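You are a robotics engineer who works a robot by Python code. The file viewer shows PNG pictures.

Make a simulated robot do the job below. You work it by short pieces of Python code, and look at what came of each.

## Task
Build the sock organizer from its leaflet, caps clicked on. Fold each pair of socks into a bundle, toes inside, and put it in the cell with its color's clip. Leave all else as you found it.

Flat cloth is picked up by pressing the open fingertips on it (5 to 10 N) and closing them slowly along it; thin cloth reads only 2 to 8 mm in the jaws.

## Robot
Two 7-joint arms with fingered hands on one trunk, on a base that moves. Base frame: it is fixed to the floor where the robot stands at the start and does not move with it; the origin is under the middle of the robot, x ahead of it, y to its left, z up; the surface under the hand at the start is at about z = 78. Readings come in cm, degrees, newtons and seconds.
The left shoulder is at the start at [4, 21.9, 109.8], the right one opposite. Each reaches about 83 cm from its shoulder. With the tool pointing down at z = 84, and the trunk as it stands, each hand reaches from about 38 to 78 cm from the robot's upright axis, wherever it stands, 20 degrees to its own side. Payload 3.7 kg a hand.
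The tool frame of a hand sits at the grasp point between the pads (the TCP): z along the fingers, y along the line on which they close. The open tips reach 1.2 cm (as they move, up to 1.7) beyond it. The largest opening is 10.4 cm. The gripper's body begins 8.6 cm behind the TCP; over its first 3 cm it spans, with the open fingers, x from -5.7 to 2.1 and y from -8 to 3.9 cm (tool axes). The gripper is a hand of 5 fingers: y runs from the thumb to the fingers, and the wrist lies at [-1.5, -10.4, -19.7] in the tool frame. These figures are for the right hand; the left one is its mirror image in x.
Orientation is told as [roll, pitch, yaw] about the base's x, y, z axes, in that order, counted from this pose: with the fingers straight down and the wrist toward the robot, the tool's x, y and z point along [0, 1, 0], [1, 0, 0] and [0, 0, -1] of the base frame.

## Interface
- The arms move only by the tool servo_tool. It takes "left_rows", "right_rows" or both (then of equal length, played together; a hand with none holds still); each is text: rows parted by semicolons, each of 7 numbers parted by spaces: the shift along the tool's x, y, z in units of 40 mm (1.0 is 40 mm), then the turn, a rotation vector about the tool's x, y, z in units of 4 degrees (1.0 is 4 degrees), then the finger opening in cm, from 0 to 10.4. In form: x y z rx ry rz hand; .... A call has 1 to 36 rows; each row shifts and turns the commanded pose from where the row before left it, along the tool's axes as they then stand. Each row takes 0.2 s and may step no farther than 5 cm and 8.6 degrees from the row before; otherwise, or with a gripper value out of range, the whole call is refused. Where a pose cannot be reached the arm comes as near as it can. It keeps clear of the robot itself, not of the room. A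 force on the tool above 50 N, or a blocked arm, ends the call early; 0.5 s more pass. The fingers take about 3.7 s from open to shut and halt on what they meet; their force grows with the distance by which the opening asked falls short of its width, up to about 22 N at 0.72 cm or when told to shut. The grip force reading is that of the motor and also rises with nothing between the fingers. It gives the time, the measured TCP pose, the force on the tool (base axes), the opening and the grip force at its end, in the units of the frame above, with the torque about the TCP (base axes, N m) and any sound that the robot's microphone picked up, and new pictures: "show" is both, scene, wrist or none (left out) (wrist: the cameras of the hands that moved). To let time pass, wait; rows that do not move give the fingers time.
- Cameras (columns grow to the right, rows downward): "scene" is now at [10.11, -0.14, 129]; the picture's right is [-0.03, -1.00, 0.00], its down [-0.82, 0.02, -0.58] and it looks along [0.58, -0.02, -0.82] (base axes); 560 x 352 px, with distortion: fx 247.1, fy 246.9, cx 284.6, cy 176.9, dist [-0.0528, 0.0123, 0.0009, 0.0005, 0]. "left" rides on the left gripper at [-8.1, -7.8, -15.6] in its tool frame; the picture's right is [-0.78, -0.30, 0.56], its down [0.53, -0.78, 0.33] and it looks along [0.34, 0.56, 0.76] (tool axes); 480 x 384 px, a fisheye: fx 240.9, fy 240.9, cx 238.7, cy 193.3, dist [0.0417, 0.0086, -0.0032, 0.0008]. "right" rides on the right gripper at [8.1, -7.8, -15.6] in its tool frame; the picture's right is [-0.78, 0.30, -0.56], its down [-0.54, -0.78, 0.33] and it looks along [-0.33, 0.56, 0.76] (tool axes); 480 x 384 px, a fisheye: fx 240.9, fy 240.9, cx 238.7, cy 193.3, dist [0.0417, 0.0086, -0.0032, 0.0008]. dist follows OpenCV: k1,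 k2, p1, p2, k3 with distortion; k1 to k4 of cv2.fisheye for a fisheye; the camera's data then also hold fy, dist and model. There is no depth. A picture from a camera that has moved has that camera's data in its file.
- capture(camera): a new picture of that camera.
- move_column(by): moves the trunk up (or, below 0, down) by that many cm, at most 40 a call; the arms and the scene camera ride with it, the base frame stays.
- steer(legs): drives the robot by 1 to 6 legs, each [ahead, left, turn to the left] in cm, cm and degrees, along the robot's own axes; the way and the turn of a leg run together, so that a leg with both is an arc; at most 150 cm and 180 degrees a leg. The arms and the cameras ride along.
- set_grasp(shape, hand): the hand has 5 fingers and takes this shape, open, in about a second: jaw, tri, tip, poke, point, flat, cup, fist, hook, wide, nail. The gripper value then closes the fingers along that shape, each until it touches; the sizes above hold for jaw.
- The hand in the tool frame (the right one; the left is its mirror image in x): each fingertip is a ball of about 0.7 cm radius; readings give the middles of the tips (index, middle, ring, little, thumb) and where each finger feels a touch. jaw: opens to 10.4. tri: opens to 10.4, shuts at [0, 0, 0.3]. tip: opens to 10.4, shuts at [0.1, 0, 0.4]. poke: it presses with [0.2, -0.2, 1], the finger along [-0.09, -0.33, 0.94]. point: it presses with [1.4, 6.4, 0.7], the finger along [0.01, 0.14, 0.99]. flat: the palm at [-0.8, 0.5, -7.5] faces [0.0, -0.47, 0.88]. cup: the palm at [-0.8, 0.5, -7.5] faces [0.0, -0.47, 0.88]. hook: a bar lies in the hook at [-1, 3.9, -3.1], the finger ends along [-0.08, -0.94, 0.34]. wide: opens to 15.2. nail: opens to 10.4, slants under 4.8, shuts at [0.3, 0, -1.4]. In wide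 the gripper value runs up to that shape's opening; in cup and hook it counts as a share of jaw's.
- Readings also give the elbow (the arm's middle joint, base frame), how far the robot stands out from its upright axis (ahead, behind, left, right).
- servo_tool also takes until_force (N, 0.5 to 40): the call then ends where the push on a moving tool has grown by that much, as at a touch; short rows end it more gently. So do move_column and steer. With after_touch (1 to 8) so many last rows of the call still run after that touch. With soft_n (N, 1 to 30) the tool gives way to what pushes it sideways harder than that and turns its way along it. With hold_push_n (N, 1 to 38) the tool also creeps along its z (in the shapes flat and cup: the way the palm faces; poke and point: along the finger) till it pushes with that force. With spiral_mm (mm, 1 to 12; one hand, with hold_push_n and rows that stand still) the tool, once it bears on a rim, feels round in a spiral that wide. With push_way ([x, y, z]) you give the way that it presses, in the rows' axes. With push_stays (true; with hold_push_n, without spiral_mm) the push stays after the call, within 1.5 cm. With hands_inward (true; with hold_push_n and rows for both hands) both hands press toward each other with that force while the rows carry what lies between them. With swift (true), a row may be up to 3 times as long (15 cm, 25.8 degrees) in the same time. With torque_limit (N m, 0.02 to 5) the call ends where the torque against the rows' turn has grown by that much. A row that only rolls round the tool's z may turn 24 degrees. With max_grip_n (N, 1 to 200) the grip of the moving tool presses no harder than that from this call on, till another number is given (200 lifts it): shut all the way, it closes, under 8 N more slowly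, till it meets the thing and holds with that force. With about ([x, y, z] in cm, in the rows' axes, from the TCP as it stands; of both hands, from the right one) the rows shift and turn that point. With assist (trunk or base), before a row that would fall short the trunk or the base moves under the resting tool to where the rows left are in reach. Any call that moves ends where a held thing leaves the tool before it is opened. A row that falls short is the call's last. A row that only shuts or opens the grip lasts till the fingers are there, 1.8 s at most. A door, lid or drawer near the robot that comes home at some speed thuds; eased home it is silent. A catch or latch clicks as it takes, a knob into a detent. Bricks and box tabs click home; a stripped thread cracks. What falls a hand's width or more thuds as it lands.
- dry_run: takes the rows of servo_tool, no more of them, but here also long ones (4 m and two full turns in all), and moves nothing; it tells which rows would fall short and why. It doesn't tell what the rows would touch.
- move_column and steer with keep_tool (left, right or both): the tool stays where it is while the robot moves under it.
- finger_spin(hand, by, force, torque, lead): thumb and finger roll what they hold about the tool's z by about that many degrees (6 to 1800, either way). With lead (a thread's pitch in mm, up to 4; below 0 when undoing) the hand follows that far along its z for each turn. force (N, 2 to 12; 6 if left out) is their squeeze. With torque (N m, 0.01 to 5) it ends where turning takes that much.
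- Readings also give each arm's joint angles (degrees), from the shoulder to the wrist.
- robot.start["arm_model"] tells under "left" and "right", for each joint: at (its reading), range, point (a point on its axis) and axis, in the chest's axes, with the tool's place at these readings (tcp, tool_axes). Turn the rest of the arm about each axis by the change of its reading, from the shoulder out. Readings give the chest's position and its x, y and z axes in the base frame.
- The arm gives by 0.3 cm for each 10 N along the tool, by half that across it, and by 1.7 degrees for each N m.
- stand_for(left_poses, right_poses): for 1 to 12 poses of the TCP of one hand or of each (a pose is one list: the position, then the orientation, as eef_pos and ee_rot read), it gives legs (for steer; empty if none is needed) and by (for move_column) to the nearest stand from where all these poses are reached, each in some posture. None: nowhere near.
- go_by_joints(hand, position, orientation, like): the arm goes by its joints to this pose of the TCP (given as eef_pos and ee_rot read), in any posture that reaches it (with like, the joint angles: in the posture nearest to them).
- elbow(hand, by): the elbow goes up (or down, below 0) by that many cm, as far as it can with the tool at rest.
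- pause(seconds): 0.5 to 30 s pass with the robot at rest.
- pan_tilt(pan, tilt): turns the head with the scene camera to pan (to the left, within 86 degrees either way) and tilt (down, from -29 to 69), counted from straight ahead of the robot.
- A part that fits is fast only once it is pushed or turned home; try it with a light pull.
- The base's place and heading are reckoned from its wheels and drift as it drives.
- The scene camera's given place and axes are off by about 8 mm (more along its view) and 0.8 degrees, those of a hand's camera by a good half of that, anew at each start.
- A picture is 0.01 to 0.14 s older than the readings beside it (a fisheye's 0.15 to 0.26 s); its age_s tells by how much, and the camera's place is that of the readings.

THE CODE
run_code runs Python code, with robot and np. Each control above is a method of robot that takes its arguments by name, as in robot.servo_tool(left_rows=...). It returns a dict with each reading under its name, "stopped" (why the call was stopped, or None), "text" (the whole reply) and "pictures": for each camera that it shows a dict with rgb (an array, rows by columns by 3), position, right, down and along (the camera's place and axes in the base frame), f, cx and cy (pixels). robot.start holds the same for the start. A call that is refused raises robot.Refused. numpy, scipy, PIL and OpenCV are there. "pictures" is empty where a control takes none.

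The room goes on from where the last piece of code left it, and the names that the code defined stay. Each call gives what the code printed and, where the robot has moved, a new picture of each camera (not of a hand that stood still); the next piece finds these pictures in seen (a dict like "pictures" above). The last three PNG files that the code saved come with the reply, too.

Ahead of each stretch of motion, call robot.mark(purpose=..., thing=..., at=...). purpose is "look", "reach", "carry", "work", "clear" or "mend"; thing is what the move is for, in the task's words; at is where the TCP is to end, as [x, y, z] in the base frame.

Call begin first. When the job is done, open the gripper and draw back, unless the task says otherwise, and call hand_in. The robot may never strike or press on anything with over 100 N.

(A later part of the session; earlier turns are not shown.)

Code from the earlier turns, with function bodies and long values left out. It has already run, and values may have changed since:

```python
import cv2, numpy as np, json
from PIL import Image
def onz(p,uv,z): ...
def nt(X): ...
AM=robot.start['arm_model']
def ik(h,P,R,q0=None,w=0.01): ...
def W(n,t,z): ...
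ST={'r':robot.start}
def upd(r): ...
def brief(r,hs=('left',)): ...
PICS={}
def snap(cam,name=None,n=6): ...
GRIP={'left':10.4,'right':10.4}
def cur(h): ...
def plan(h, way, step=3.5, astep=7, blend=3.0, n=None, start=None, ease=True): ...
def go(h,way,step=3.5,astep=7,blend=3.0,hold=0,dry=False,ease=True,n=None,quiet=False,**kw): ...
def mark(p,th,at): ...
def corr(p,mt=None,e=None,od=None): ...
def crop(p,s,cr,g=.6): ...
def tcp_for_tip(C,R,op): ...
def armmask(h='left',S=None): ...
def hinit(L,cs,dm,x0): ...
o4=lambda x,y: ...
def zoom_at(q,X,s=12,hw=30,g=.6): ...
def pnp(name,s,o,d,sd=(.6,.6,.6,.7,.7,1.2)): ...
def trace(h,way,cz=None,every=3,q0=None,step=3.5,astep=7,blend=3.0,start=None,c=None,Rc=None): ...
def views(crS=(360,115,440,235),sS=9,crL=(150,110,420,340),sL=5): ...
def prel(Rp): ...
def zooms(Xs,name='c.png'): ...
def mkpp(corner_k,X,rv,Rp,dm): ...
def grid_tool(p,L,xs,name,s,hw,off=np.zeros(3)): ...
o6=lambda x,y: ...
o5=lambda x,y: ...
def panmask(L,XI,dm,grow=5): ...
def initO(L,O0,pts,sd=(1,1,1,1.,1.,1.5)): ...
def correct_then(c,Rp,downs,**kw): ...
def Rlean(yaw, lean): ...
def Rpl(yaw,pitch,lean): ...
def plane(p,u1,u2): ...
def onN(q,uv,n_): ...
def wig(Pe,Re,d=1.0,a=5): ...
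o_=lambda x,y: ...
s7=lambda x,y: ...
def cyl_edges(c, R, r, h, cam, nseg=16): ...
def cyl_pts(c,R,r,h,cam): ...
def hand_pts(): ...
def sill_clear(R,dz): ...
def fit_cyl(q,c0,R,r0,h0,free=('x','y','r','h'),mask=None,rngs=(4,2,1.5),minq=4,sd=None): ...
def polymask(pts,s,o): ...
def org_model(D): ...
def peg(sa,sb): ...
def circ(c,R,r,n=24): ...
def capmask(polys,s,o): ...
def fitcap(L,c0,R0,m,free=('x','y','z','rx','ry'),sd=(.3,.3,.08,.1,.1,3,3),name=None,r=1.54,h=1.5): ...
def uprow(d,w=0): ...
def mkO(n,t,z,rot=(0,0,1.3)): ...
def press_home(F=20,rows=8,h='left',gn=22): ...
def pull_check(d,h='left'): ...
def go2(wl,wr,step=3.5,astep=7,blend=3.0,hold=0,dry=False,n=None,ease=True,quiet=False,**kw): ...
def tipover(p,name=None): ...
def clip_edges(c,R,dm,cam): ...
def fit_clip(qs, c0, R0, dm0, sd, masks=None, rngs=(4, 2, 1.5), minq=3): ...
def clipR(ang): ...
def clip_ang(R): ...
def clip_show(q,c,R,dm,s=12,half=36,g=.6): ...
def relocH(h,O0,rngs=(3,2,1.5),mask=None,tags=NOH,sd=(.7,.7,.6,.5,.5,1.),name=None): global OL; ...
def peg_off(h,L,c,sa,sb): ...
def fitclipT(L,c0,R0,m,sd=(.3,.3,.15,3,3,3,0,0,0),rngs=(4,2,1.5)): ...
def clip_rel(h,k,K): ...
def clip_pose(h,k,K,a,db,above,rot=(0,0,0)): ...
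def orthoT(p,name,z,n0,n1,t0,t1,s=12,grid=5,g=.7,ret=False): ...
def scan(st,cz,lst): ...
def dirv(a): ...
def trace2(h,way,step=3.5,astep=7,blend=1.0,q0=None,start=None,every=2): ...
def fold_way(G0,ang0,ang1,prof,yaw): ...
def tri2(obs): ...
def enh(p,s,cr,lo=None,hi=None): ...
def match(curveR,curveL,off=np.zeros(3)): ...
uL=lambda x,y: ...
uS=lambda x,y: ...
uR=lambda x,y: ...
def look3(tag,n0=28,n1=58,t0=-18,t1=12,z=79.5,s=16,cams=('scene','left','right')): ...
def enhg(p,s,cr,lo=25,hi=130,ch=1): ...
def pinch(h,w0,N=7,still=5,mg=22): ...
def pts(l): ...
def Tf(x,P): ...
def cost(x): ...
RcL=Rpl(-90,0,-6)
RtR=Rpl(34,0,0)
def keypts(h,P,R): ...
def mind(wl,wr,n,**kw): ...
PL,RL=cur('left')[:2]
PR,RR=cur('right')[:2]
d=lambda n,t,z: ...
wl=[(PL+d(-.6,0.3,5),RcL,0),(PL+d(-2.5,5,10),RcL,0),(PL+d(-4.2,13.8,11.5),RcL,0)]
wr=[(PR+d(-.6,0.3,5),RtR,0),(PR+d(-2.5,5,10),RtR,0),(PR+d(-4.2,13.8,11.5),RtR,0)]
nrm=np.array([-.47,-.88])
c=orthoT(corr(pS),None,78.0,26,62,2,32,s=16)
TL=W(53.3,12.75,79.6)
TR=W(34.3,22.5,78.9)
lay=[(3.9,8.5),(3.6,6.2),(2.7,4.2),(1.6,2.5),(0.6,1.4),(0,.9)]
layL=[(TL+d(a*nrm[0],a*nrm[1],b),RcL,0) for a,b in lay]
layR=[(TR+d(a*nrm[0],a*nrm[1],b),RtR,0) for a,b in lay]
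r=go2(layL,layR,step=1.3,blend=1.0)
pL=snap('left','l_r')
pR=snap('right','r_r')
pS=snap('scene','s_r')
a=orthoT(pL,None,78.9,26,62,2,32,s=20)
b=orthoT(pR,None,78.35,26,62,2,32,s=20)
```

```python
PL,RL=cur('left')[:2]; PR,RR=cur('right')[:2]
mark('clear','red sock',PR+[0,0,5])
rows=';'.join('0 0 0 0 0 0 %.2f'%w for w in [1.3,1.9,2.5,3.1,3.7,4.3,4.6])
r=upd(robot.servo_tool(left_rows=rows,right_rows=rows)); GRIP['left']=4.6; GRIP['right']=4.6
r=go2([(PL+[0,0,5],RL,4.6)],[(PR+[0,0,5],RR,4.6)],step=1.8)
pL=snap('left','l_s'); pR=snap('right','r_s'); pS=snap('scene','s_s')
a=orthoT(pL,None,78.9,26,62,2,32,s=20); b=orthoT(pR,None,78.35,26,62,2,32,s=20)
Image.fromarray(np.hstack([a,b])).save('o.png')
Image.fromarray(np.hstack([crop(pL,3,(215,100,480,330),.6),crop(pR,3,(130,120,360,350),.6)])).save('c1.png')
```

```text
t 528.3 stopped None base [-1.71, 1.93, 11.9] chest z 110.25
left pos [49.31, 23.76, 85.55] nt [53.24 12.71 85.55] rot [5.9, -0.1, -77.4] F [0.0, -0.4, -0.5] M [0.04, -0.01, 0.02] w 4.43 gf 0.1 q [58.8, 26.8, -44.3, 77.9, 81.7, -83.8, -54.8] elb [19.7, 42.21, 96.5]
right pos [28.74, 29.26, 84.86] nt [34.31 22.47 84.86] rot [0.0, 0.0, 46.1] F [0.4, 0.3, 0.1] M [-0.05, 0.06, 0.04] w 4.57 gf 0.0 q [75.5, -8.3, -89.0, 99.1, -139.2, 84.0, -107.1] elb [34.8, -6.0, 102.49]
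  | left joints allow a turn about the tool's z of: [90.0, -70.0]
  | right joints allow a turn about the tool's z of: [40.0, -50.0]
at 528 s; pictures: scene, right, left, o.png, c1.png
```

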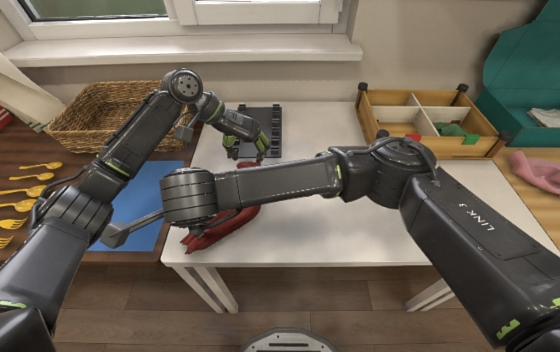

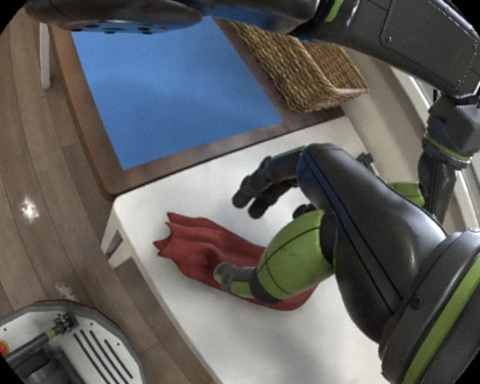

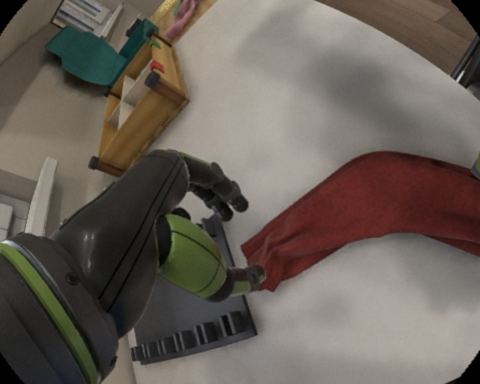

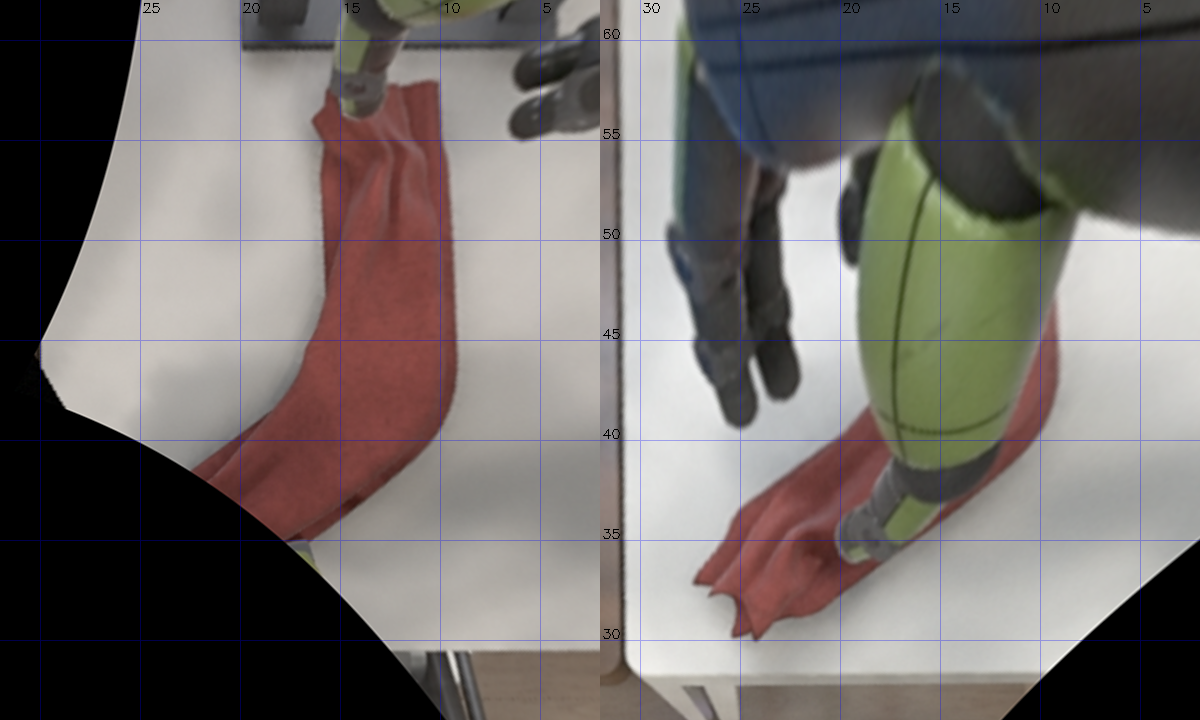

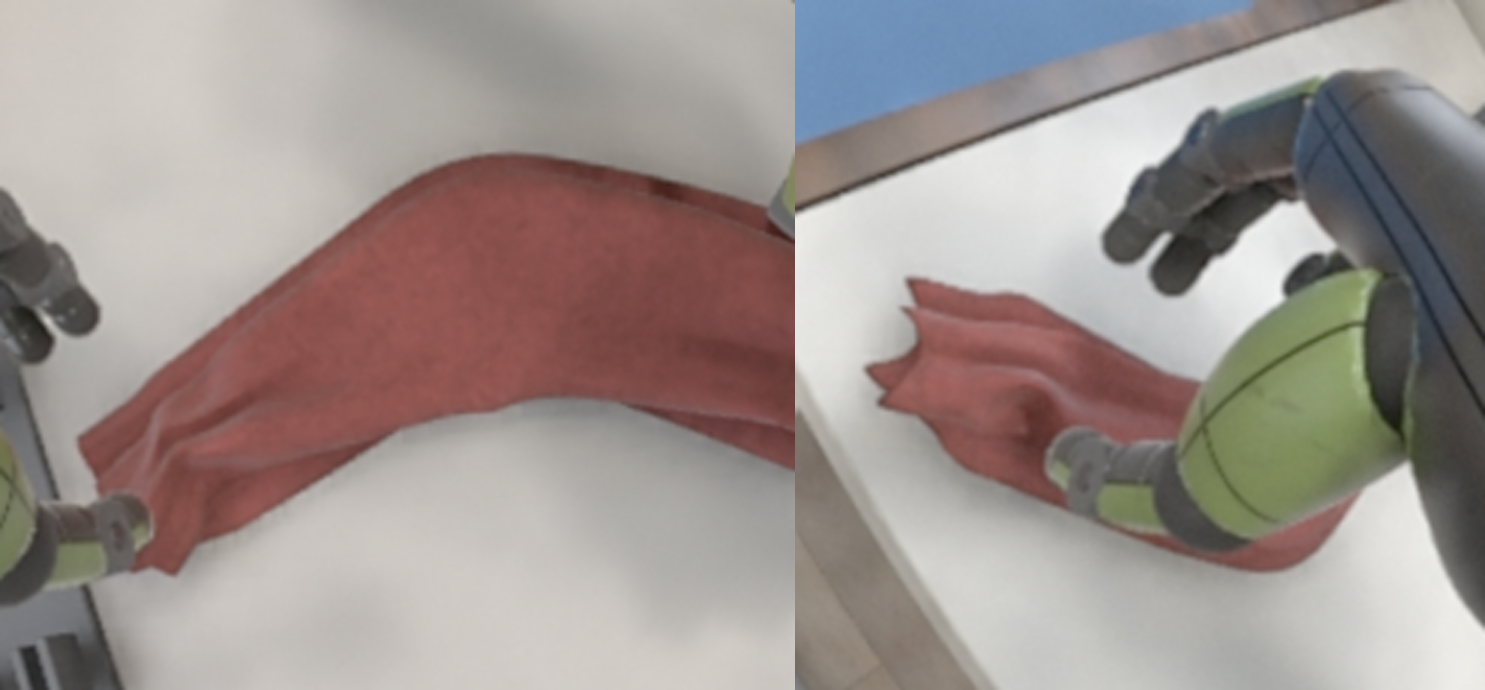

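```python
G=W(33.8,23.15,79.2)
def toe_way(G0,yaw1,le1,End=(41.4,15.3,3.6)):
    E=W(End[0],End[1],G0[2]+End[2]); u=E-G0; u[2]=0
    pr=[(0.03,1.5,0,0),(0.14,3.6,.15,.2),(0.38,5.3,.4,.48),(0.68,5.2,.72,.78),(1,End[2],1,1)]
    out=[]
    for a,b,fy,fl in pr:
        side=W(0,0,0)+dirv(-133)*0.9*np.sin(np.pi*a)
        out.append((G0+u*a+side+[0,0,b],Rpl(37+(yaw1-37)*fy,0,le1*fl),0))
    return out
for y1,l1 in [(62,-62),(55,-66),(50,-70)]:
    print(y1,l1); trace2('right',[(G,Rpl(37,0,0),4)]+toe_way(G,y1,l1),step=2,astep=6,every=3)
trace2('left',[(W(52,18,92),Rpl(-90,0,-12),4.4),(W(50,30,96),Rpl(-85,0,-20),4.4)],every=2)
```

```text
62 -62
0 [34. 23. 84.] [  75   -8  -90   98 -140   83 -107] err 0.00 mg 15 elb [ 33. -13. 102.] wr [ 26.  15. 104.] cam [ 23.  25. 100.]
3 [34. 23. 80.] [  71   -8  -94   96 -144   77 -108] err 0.00 mg 15 elb [ 32. -13. 100.] wr [ 26.  16. 100.] cam [23. 25. 95.]
6 [35. 22. 83.] [  70    2  -87  101 -135   65 -116] err 0.01 mg 25 elb [ 32. -19. 100.] wr [ 31.  10. 102.] cam [ 26.  20. 100.]
9 [36. 19. 84.] [  66   12  -80   97 -114   51 -135] err 0.03 mg 35 elb [ 31. -24.  98.] wr [ 37.   4. 101.] cam [ 32.  13. 102.]
12 [38. 17. 84.] [  58   13  -70   83  -85   53 -166] err 0.04 mg 6 elb [ 30. -25.  94.] wr [45.  0. 97.] cam [ 38.   8. 101.]
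15 [41. 16. 83.] [  46    5  -46   75  -90   74 -169] err 5.18 mg 3 elb [ 26. -21.  89.] wr [52. -2. 91.] cam [46.  4. 98.]
16 [41. 15. 83.] [  45    5  -44   74  -90   75 -169] err 5.74 mg 3 elb [ 26. -21.  89.] wr [52. -2. 91.] cam [47.  4. 97.]
55 -66
0 [34. 23. 84.] [  75   -8  -90   98 -140   83 -107] err 0.00 mg 15 elb [ 33. -13. 102.] wr [ 26.  15. 104.] cam [ 23.  25. 100.]
3 [34. 23. 80.] [  71   -8  -94   96 -144   77 -108] err 0.00 mg 15 elb [ 32. -13. 100.] wr [26. 16. 99.] cam [23. 25. 95.]
6 [35. 22. 83.] [  70    1  -88  101 -137   67 -113] err 0.01 mg 24 elb [ 32. -18. 100.] wr [ 30.  11. 102.] cam [ 26.  20. 100.]
9 [36. 20. 84.] [  66   11  -81  100 -121   52 -126] err 0.02 mg 34 elb [ 31. -24.  98.] wr [ 36.   5. 101.] cam [ 31.  14. 102.]
12 [38. 18. 84.] [  59   15  -73   90  -94   47 -153] err 0.04 mg 19 elb [ 30. -26.  95.] wr [42.  0. 97.] cam [ 36.   9. 101.]
15 [40. 16. 83.] [  44    8  -48   77  -89   66 -169] err 2.28 mg 3 elb [ 25. -22.  88.] wr [49. -3. 92.] cam [43.  4. 98.]
17 [41. 15. 83.] [  41    5  -41   74  -90   72 -169] err 4.02 mg 3 elb [ 25. -21.  87.] wr [51. -4. 89.] cam [46.  3. 97.]
50 -70
0 [34. 23. 84.] [  75   -8  -90   98 -140   83 -107] err 0.00 mg 15 elb [ 33. -13. 102.] wr [ 26.  15. 104.] cam [ 23.  25. 100.]
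3 [34. 23. 80.] [  71   -8  -94   96 -144   77 -108] err 0.00 mg 15 elb [ 32. -13. 100.] wr [ 26.  16. 100.] cam [23. 25. 95.]
6 [35. 22. 83.] [  69    2  -87  101 -137   67 -112] err 0.01 mg 25 elb [ 32. -19.  99.] wr [ 30.  10. 102.] cam [ 26.  20. 100.]
9 [36. 20. 84.] [  65   12  -81  100 -122   52 -124] err 0.02 mg 35 elb [ 31. -24.  97.] wr [ 36.   4. 100.] cam [ 31.  14. 102.]
12 [38. 18. 84.] [  58   16  -73   92  -95   44 -149] err 0.04 mg 23 elb [ 29. -27.  94.] wr [41. -0. 97.] cam [ 37.   8. 101.]
15 [40. 16. 83.] [  41    9  -47   77  -87   63 -169] err 1.42 mg 3 elb [ 24. -23.  88.] wr [47. -4. 90.] cam [43.  3. 97.]
17 [41. 15. 83.] [  37    5  -38   74  -90   70 -169] err 3.03 mg 3 elb [ 23. -21.  86.] wr [49. -5. 88.] cam [45.  2. 96.]
0 [53. 13. 86.] [ 59  28 -44  79  82 -84 -55] err 0.00 mg 31 elb [28. 38. 97.] wr [ 52.  24. 106.] cam [ 43.  21. 101.]
2 [52. 17. 91.] [ 60  34 -40  86  84 -87 -55] err 0.01 mg 28 elb [27. 41. 98.] wr [ 50.  27. 110.] cam [ 41.  25. 104.]
4 [51. 22. 93.] [ 59  41 -36  91  87 -87 -56] err 0.01 mg 28 elb [25. 44. 99.] wr [ 48.  32. 113.] cam [ 39.  29. 106.]
6 [50. 27. 95.] [ 56  49 -31  94  90 -87 -59] err 0.01 mg 28 elb [ 22.  47. 100.] wr [ 45.  37. 114.] cam [ 37.  34. 107.]
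8 [50. 30. 96.] [ 55  53 -29  95  92 -86 -61] err 0.00 mg 29 elb [ 20.  49. 100.] wr [ 44.  40. 115.] cam [ 36.  37. 108.]
at 528 s; pictures: none, as the robot has not moved
```

```python
def toe_way(G0,yaw1,le1,pit1=0,End=(41.4,15.3,3.6),le0=0,yaw0=37):
    E=W(End[0],End[1],G0[2]+End[2]); u=E-G0; u[2]=0
    pr=[(0.03,1.5,0,0),(0.14,3.6,.15,.2),(0.38,5.3,.4,.48),(0.68,5.2,.72,.78),(1,End[2],1,1)]
    return [(G0+u*a+dirv(-133)*0.9*np.sin(np.pi*a)+[0,0,b],Rpl(yaw0+(yaw1-yaw0)*fy,pit1*fl,le0+(le1-le0)*fl),0) for a,b,fy,fl in pr]
def trq(h,way,dc=(0,0,0),step=2,astep=6):
    r=ST['r']; c=np.array(r['chest position'])+W(*dc); Rc=np.array(r['chest axes']).T
    q=np.array(r[h+'_joint angles']); (P0,R0),ps=plan(h,way,step,astep,1.0); rg=np.array(AM[h]['range']); em=0; mg=99
    for k in range(3): q,e=ik(h,Rc.T@(P0-c),Rc.T@R0,q,w=.02)
    for (P,R,g) in ps:
        q,e=ik(h,Rc.T@(P-c),Rc.T@R,q,w=.02); em=max(em,e); mg=min(mg,np.minimum(q-rg[:,0],rg[:,1]-q).min())
    return round(em,2),round(mg),np.round(q).astype(int)
for dc in [(0,0,0),(0,-8,0),(0,0,6)]:
  for y1 in (45,55):
    for l1 in (-50,-62):
        for pit in (-20,0,20):
            print(dc,y1,l1,pit,trq('right',[(G,Rpl(37,0,0),4)]+toe_way(G,y1,l1,pit),dc))
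```

```text
(0, 0, 0) 45 -50 -20 (np.float64(3.22), 3, array([  51,   23,  -73,   94,  -90,   26, -169]))
(0, 0, 0) 45 -50 0 (np.float64(0.05), 8, array([  55,   17,  -68,   83,  -85,   47, -164]))
(0, 0, 0) 45 -50 20 (np.float64(0.02), 15, array([  60,    9,  -66,   72,  -88,   66, -151]))
(0, 0, 0) 45 -62 -20 (np.float64(6.45), 3, array([  40,   19,  -57,   94,  -90,   38, -169]))
(0, 0, 0) 45 -62 0 (np.float64(0.74), 3, array([  42,   11,  -49,   78,  -87,   59, -169]))
(0, 0, 0) 45 -62 20 (np.float64(0.02), 15, array([  55,   10,  -62,   70,  -81,   64, -154]))
(0, 0, 0) 55 -50 -20 (np.float64(6.8), 3, array([  52,   21,  -70,   95,  -90,   35, -169]))
(0, 0, 0) 55 -50 0 (np.float64(2.27), 3, array([  51,   11,  -58,   79,  -90,   62, -169]))
(0, 0, 0) 55 -50 20 (np.float64(0.03), 7, array([  62,    4,  -66,   61,  -82,   73, -165]))
(0, 0, 0) 55 -62 -20 (np.float64(9.51), 3, array([  40,   15,  -52,   92,  -90,   51, -169]))
(0, 0, 0) 55 -62 0 (np.float64(3.66), 3, array([  43,    7,  -45,   76,  -90,   70, -169]))
(0, 0, 0) 55 -62 20 (np.float64(0.03), 6, array([  58,    4,  -62,   57,  -76,   73, -166]))
(0, -8, 0) 45 -50 -20 (np.float64(2.21), 3, array([  54,   11,  -77,   83,  -90,   23, -169]))
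(0, -8, 0) 45 -50 0 (np.float64(1.21), 3, array([  53,    2,  -64,   72,  -95,   50, -162]))
(0, -8, 0) 45 -50 20 (np.float64(1.21), 3, array([  59,   -6,  -60,   59,  -97,   68, -152]))
(0, -8, 0) 45 -62 -20 (np.float64(5.63), 3, array([  46,    9,  -66,   84,  -90,   31, -169]))
(0, -8, 0) 45 -62 0 (np.float64(1.21), 3, array([  46,    0,  -55,   68,  -88,   53, -169]))
(0, -8, 0) 45 -62 20 (np.float64(1.21), 3, array([  54,   -5,  -56,   57,  -91,   65, -154]))
(0, -8, 0) 55 -50 -20 (np.float64(5.9), 3, array([  56,   10,  -75,   84,  -90,   30, -169]))
(0, -8, 0) 55 -50 0 (np.float64(2.06), 3, array([  55,    0,  -63,   68,  -90,   56, -169]))
(0, -8, 0) 55 -50 20 (np.float64(1.21), 3, array([  63,  -12,  -59,   44,  -92,   74, -167]))
(0, -8, 0) 55 -62 -20 (np.float64(8.9), 3, array([  46,    7,  -61,   83,  -90,   41, -169]))
(0, -8, 0) 55 -62 0 (np.float64(3.68), 3, array([  48,   -2,  -52,   66,  -90,   62, -169]))
(0, -8, 0) 55 -62 20 (np.float64(1.21), 3, array([  59,  -12,  -55,   40,  -86,   74, -169]))
(0, 0, 6) 45 -50 -20 (np.float64(0.08), 14, array([  76,   15, -122,   77, -136,  -26, -100]))
(0, 0, 6) 45 -50 0 (np.float64(1.06), 3, array([  49,   15,  -67,   78,  -89,   46, -169]))
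(0, 0, 6) 45 -50 20 (np.float64(0.03), 13, array([  57,    8,  -72,   65,  -85,   60, -159]))
(0, 0, 6) 45 -62 -20 (np.float64(0.09), 14, array([  74,   10, -128,   65, -136,  -44,  -90]))
(0, 0, 6) 45 -62 0 (np.float64(3.29), 3, array([  39,   12,  -53,   77,  -90,   53, -169]))
(0, 0, 6) 45 -62 20 (np.float64(0.03), 8, array([  53,    9,  -67,   61,  -76,   59, -164]))
(0, 0, 6) 55 -50 -20 (np.float64(0.15), 10, array([  83,    6, -137,   66, -133,  -43,  -94]))
(0, 0, 6) 55 -50 0 (np.float64(4.37), 3, array([  50,   13,  -66,   78,  -90,   53, -169]))
(0, 0, 6) 55 -50 20 (np.float64(0.85), 3, array([  56,    2,  -64,   57,  -88,   71, -169]))
(0, 0, 6) 55 -62 -20 (np.float64(0.16), 7, array([  76,    1, -140,   50, -134,  -60,  -82]))
(0, 0, 6) 55 -62 0 (np.float64(6.2), 3, array([  42,    9,  -52,   76,  -90,   62, -169]))
(0, 0, 6) 55 -62 20 (np.float64(1.48), 3, array([  49,    1,  -52,   54,  -89,   75, -169]))
at 528 s; pictures: none, as the robot has not moved
```

```python
G=W(33.8,23.15,79.6)
mark('reach','red socks: toes',G)
wl=[(W(52,18,91),Rpl(-90,0,-10),4.4),(W(51,29,94),Rpl(-88,0,-15),4.4)]
wr=[(G+[0,0,2.5],Rpl(37,0,0),4.1),(G,Rpl(37,0,0),4.1)]
r=go2(wl,wr,step=3,blend=2)
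mark('work','red socks: pinch toes',G-[0,0,.6])
r=pinch('right',4.1)
pL=snap('left','l_t'); pR=snap('right','r_t')
Image.fromarray(np.hstack([crop(pL,3,(215,60,480,290),.6),crop(pR,3,(130,120,360,350),.6)])).save('c1.png')
```

```text
t 530.4 stopped None base [-1.71, 1.93, 11.9] chest z 110.16
left pos [43.77, 39.24, 94.03] nt [51.12 29.01 94.03] rot [15.2, -0.2, -76.2] F [0.0, -0.4, 0.1] M [0.09, 0.0, 0.02] w 4.28 gf 0.1 q [57.5, 48.0, -31.1, 87.4, 92.1, -90.7, -64.5] elb [11.73, 50.51, 99.9]
right pos [28.14, 29.85, 79.58] nt [33.85 23.17 79.58] rot [0.0, -0.1, 49.3] F [0.2, 0.3, 0.1] M [-0.06, 0.04, 0.02] w 4.1 gf 0.0 q [70.7, -8.2, -94.4, 96.2, -144.2, 77.2, -108.3] elb [34.0, -6.31, 99.81]
  | left joints allow a turn about the tool's z of: [120.0, -210.0]
  | right joints allow a turn about the tool's z of: [40.0, -50.0]
t 535.7 stopped None base [-1.71, 1.93, 11.9] chest z 110.21
right pos [28.13, 29.89, 78.88] nt [33.85 23.21 78.88] rot [0.1, -0.4, 49.2] F [0.7, -0.4, 7.9] M [-0.02, -0.01, 0.0] w 0.76 gf 22.2 q [70.1, -8.3, -95.3, 95.6, -145.2, 76.3, -107.8] elb [33.91, -6.31, 99.48]
  | left_mean force: [-0.17, -0.45, -0.04]
  | right_mean force: [0.7, 0.55, 6.19]
  | right joints allow a turn about the tool's z of: [40.0, -50.0]
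at 536 s; pictures: scene, right, left, c1.png
```

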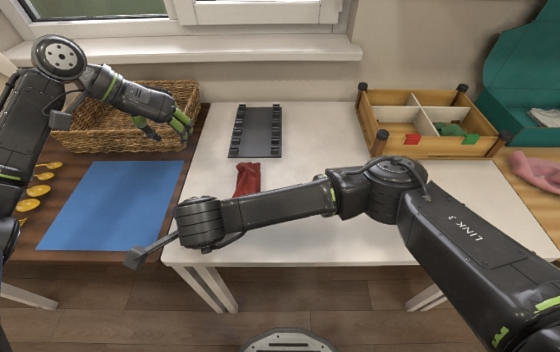

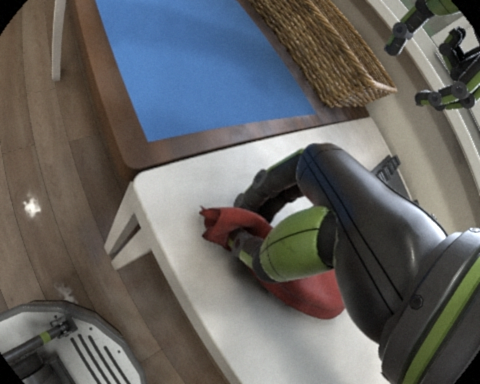

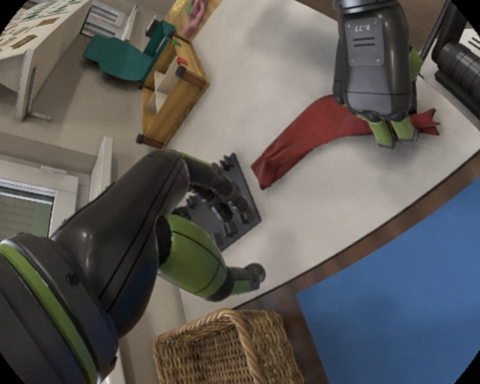

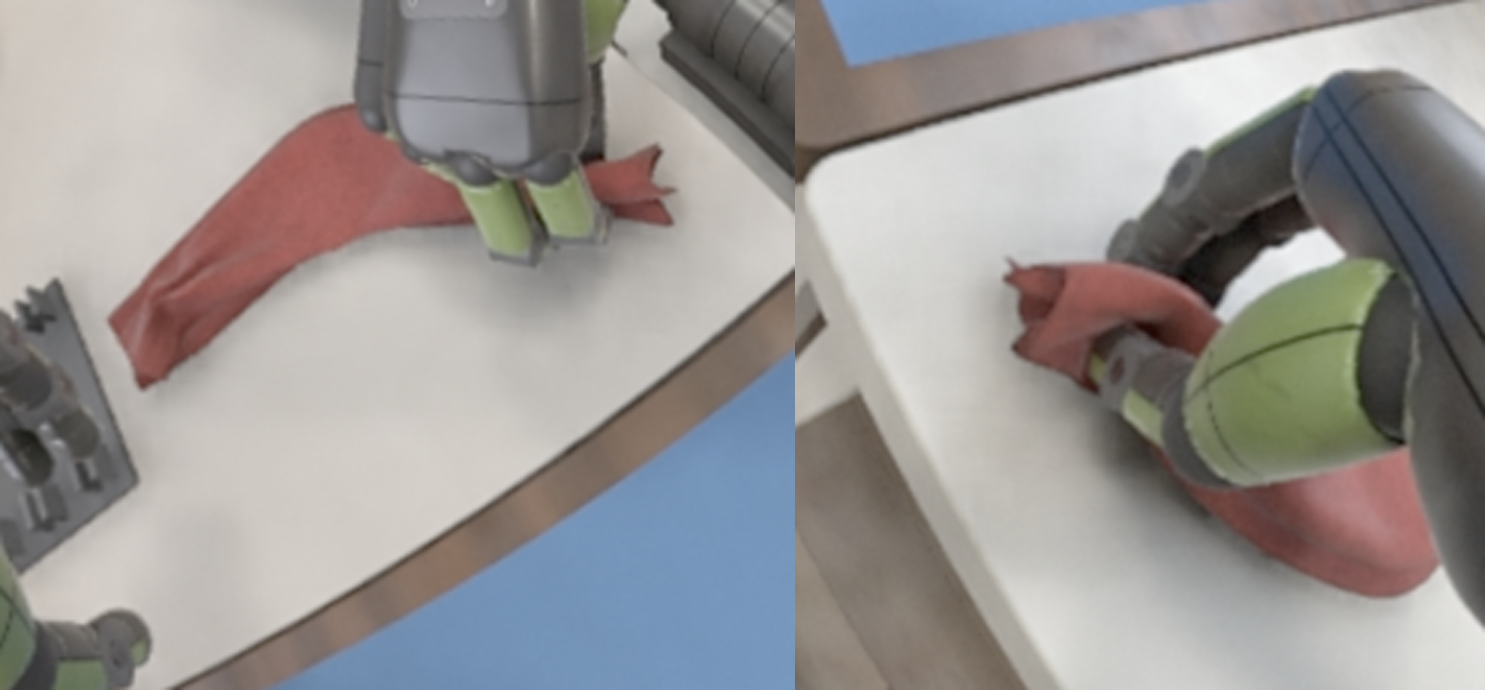

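```python
G0=cur('right')[0].copy()
wt=toe_way(G0,48,-60,18,End=(41.4,15.5,3.9))
for w in wt: print(nt(w[0]))
go('right',wt,step=1.6,astep=6,blend=1.5,dry=True)
mark('work','red socks: toe fold',wt[-1][0])
r=go('right',wt[:4],step=1.6,astep=6,blend=1.5)
pL=snap('left','l_u'); pR=snap('right','r_u')
Image.fromarray(np.hstack([crop(pL,3,(215,20,480,250),.6),crop(pR,3,(100,120,330,350),.6)])).save('c1.png')
look3('u',n0=28,n1=60,t0=2,t1=32,s=15,z=79)
```

```text
[34.02 22.92 80.38]
[34.65 21.85 82.48]
[36.15 19.67 84.18]
[38.47 17.41 84.08]
[41.4  15.5  82.78]
14 every row is in reach
right fingertips at the last pose, as now bent (base frame): [[37.1, 25.2, 82.7], [37.6, 24.2, 81.4], [43.2, 20.5, 83.7], [43.9, 19.6, 83.0], [37.0, 23.8, 82.7]]
t 538.4 stopped None base [-1.71, 1.93, 11.9] chest z 110.18
right pos [33.87, 25.17, 83.8] nt [38.45 17.38 83.8 ] rot [46.7, 14.2, 57.4] F [0.1, -1.8, -0.8] M [0.23, 0.07, -0.08] w 0.47 gf 22.5 q [61.7, 11.8, -72.3, 83.9, -91.7, 57.6, -144.4] elb [34.99, -17.4, 95.89]
  | right joints allow a turn about the tool's z of: [110.0, -10.0]
at 540 s; pictures: scene, right, c1.png, o3.png
```

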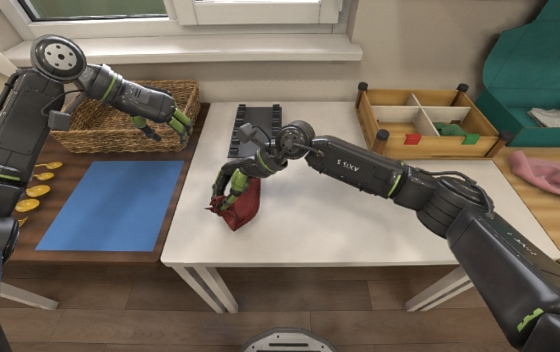

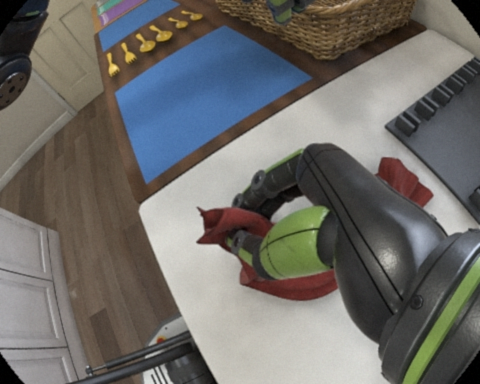

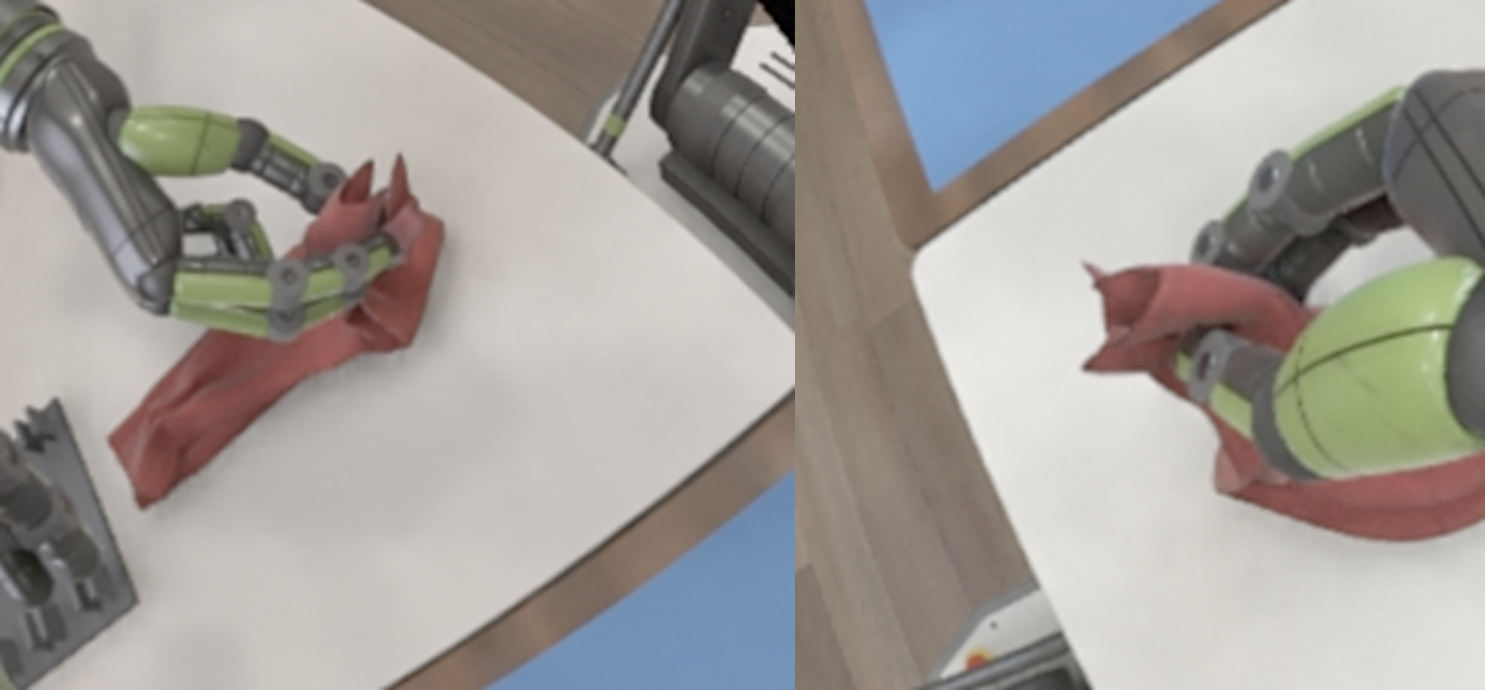

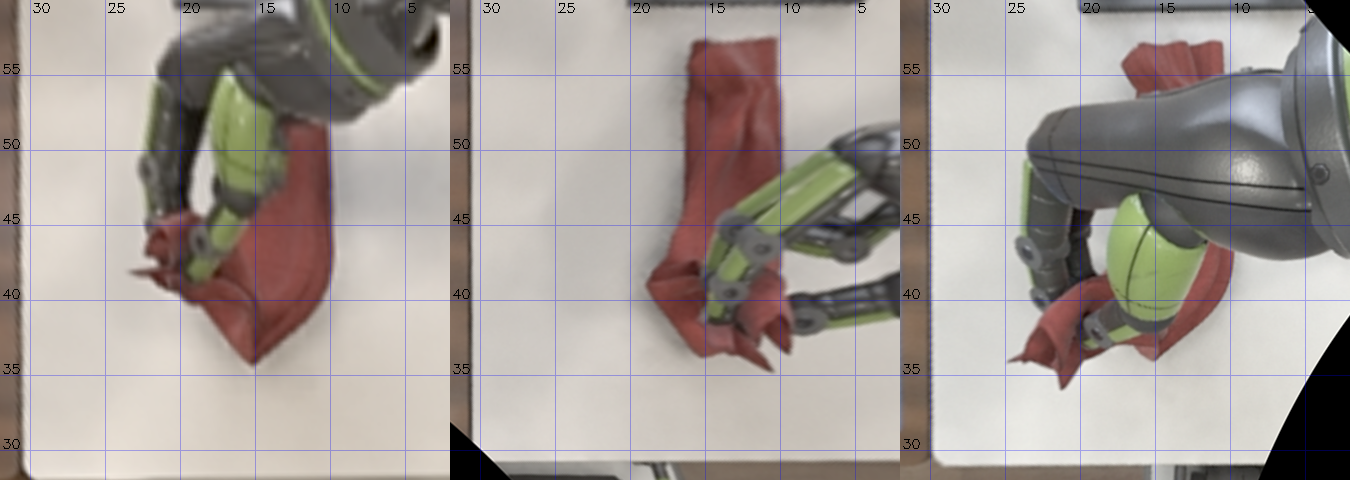

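```python
way=[(W(40.5,16.0,83.7),Rpl(47,16,-55),0),(W(42.2,15.0,82.7),Rpl(48,18,-61),0)]
go('right',way,step=1.2,astep=5,blend=1.5,dry=True)
r=go('right',way,step=1.2,astep=5,blend=1.5)
look3('v',n0=28,n1=60,t0=2,t1=32,s=15,z=79)
Image.fromarray(np.hstack([crop(PICS['l_v'],4,(230,40,400,210),.6),crop(PICS['s_v'],8,(190,155,275,240),.6)])).save('c1.png')
```

```text
6 every row is in reach
right fingertips at the last pose, as now bent (base frame): [[38.0, 25.0, 83.0], [38.4, 24.1, 81.6], [44.1, 20.2, 83.8], [44.7, 19.3, 83.1], [37.8, 23.6, 82.9]]
t 541.2 stopped None base [-1.71, 1.93, 11.9] chest z 110.18
right pos [38.06, 23.63, 82.62] nt [42.22 14.98 82.62] rot [61.1, 18.1, 60.2] F [0.2, -2.2, -0.9] M [0.23, 0.09, -0.14] w 0.47 gf 22.0 q [57.6, 9.6, -64.9, 65.8, -75.8, 64.2, -160.5] elb [33.89, -16.48, 94.0]
  | right joints allow a turn about the tool's z of: [90.0, -10.0]
at 541 s; pictures: scene, right, o3.png, c1.png
```

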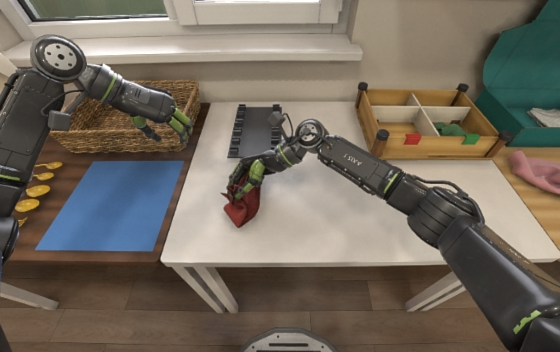

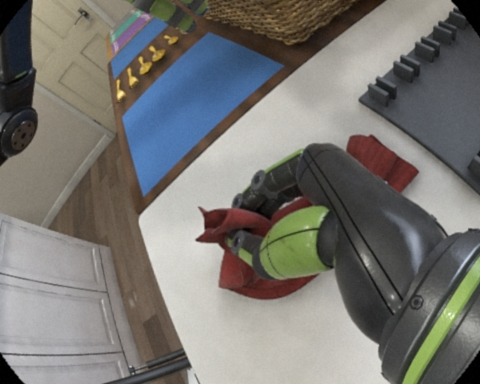

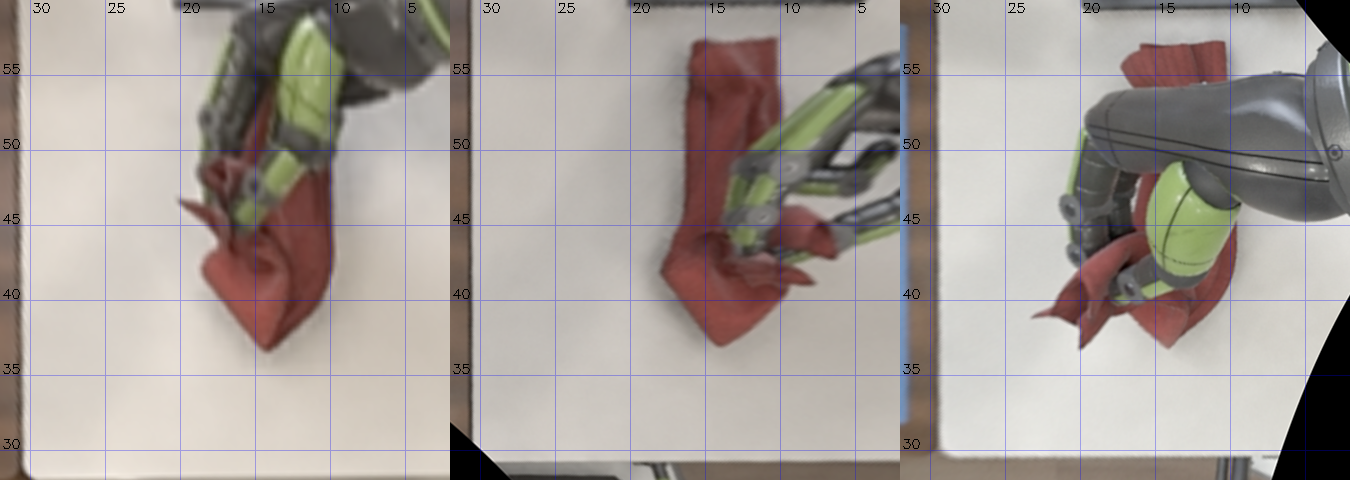

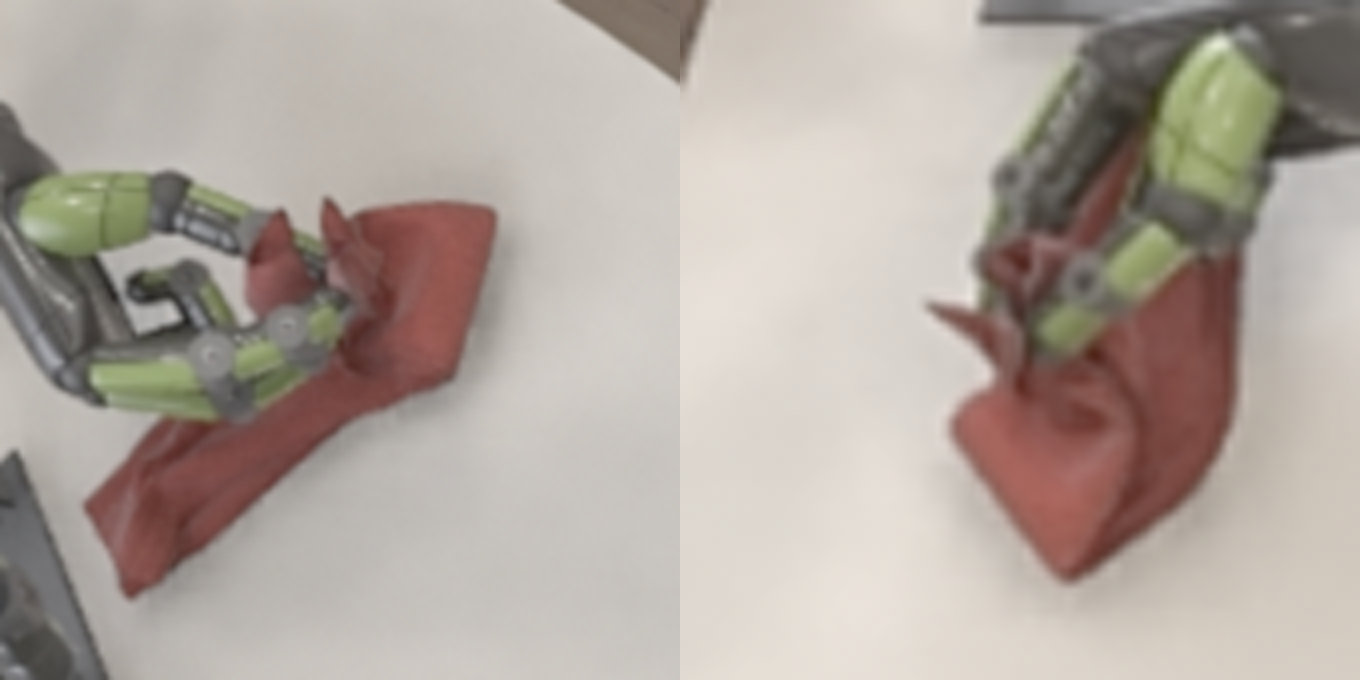

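```python
R=cur('right')[1]; R2=Rpl(51,19,-61); P=W(42.5,16.1,82.6)
Pe=W(47.5,11.5,88.5)
way=[(P,R2,0)]
way2=[(P-R2[:,2]*.5,R2,1.6),(P-R2[:,2]*1.6+W(.2,.2,0),R2,3.0),(W(45.6,14.4,84.6),Rpl(49,17,-57),4.2),(Pe,Rpl(44,12,-45),4.5)]
go('right',way+way2,step=.7,astep=4,blend=.8,dry=True)
r=go('right',way,step=.7,astep=4)
mark('clear','red socks: toe fold',Pe)
r=go('right',way2,step=.7,astep=4,blend=.8)
look3('w',n0=28,n1=60,t0=2,t1=32,s=15,z=79)
Image.fromarray(np.hstack([crop(PICS['l_w'],4,(230,40,400,210),.6),crop(PICS['r_w'],3,(120,130,347,357),.6)[:680]])).save('c1.png')
```

```text
17 every row is in reach
right fingertips at the last pose, as now bent (base frame): [[43.9, 22.8, 88.8], [44.7, 21.8, 87.7], [49.5, 18.1, 91.5], [50.3, 17.2, 91.0], [43.6, 21.3, 88.7]]
t 542.2 stopped None base [-1.71, 1.93, 11.9] chest z 110.18
right pos [38.07, 24.88, 82.64] nt [42.5  16.2  82.64] rot [60.9, 19.2, 63.2] F [0.1, -2.6, -0.8] M [0.24, 0.08, -0.2] w 0.47 gf 22.1 q [59.6, 5.2, -65.2, 58.9, -74.6, 67.7, -163.9] elb [34.1, -13.98, 94.9]
  | right joints allow a turn about the tool's z of: [80.0, 0.0]
t 545.8 stopped None base [-1.71, 1.93, 11.9] chest z 110.18
right pos [43.97, 21.3, 88.51] nt [47.5  11.44 88.51] rot [45.4, 11.9, 56.4] F [0.3, -1.8, -0.9] M [0.26, 0.09, -0.05] w 4.46 gf 0.0 q [68.3, 13.5, -65.4, 69.5, -81.7, 66.2, -159.9] elb [36.58, -18.1, 99.5]
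  | right joints allow a turn about the tool's z of: [100.0, 0.0]
at 546 s; pictures: scene, right, o3.png, c1.png
```

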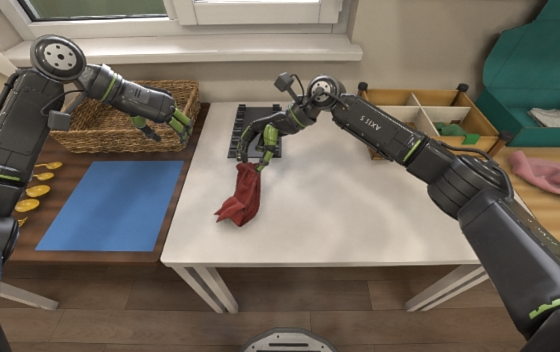

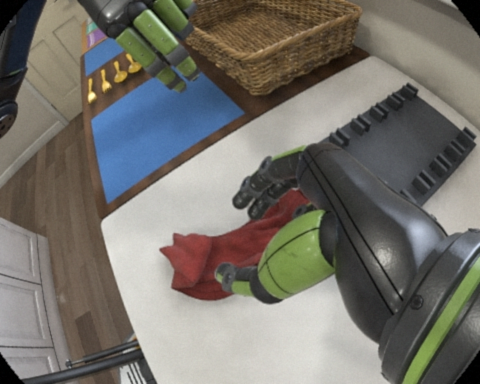

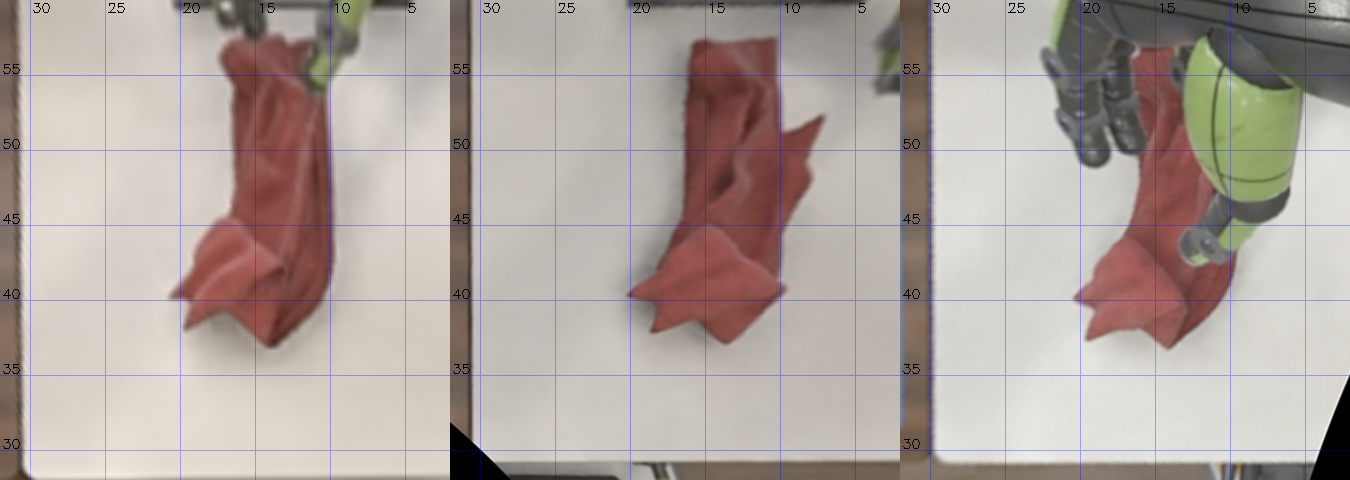

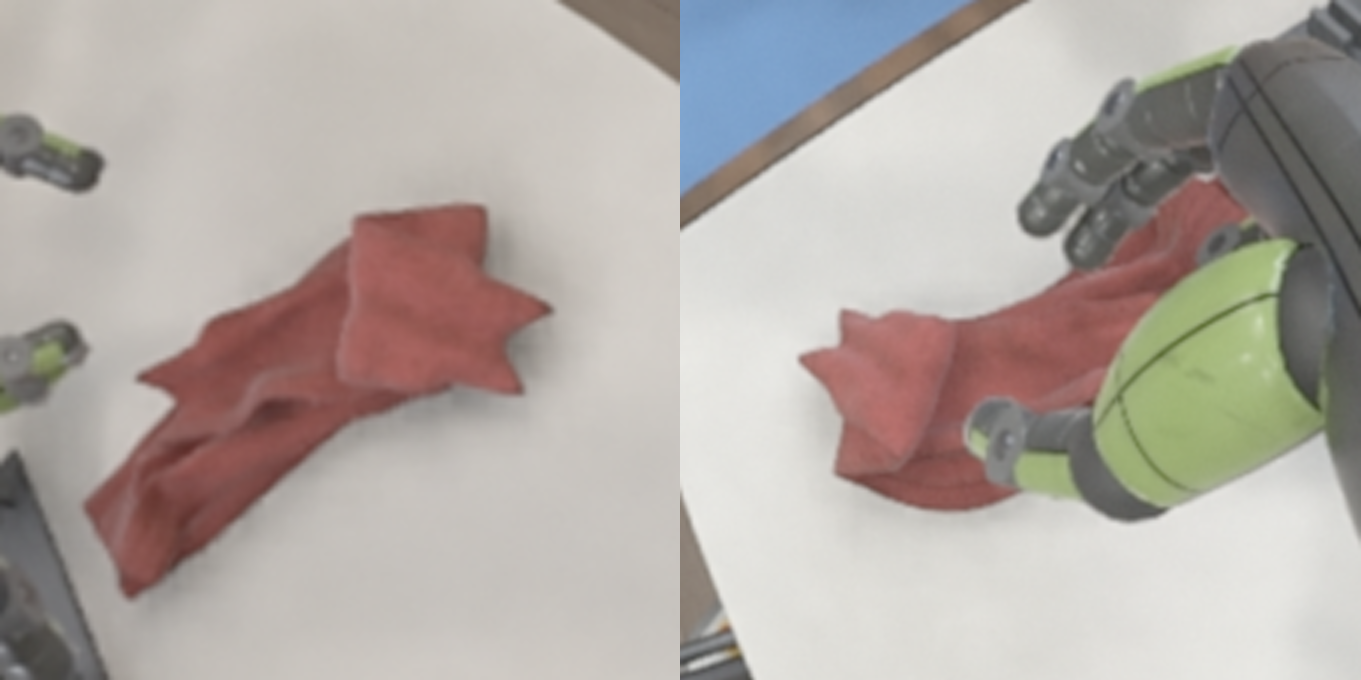

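```python
pL=snap('left','l_x'); pR=snap('right','r_x'); pS=snap('scene','s_x')
Image.fromarray(enhg(pL,7,(240,75,385,200),40,190,ch=0)).save('c1.png')
Image.fromarray(enhg(pS,12,(205,155,275,235),40,170,ch=0)).save('c2.png')
Image.fromarray(enhg(pR,6,(150,180,320,310),50,200,ch=0)).save('c3.png')
print(nt(pL['position']),nt(pR['position']),nt(corr(pS)['position']))
```

```text
[ 39.03  36.45 106.89] [ 48.32   4.73 106.48] [  8.65   2.96 130.04]
at 546 s; pictures: c1.png, c2.png, c3.png
```

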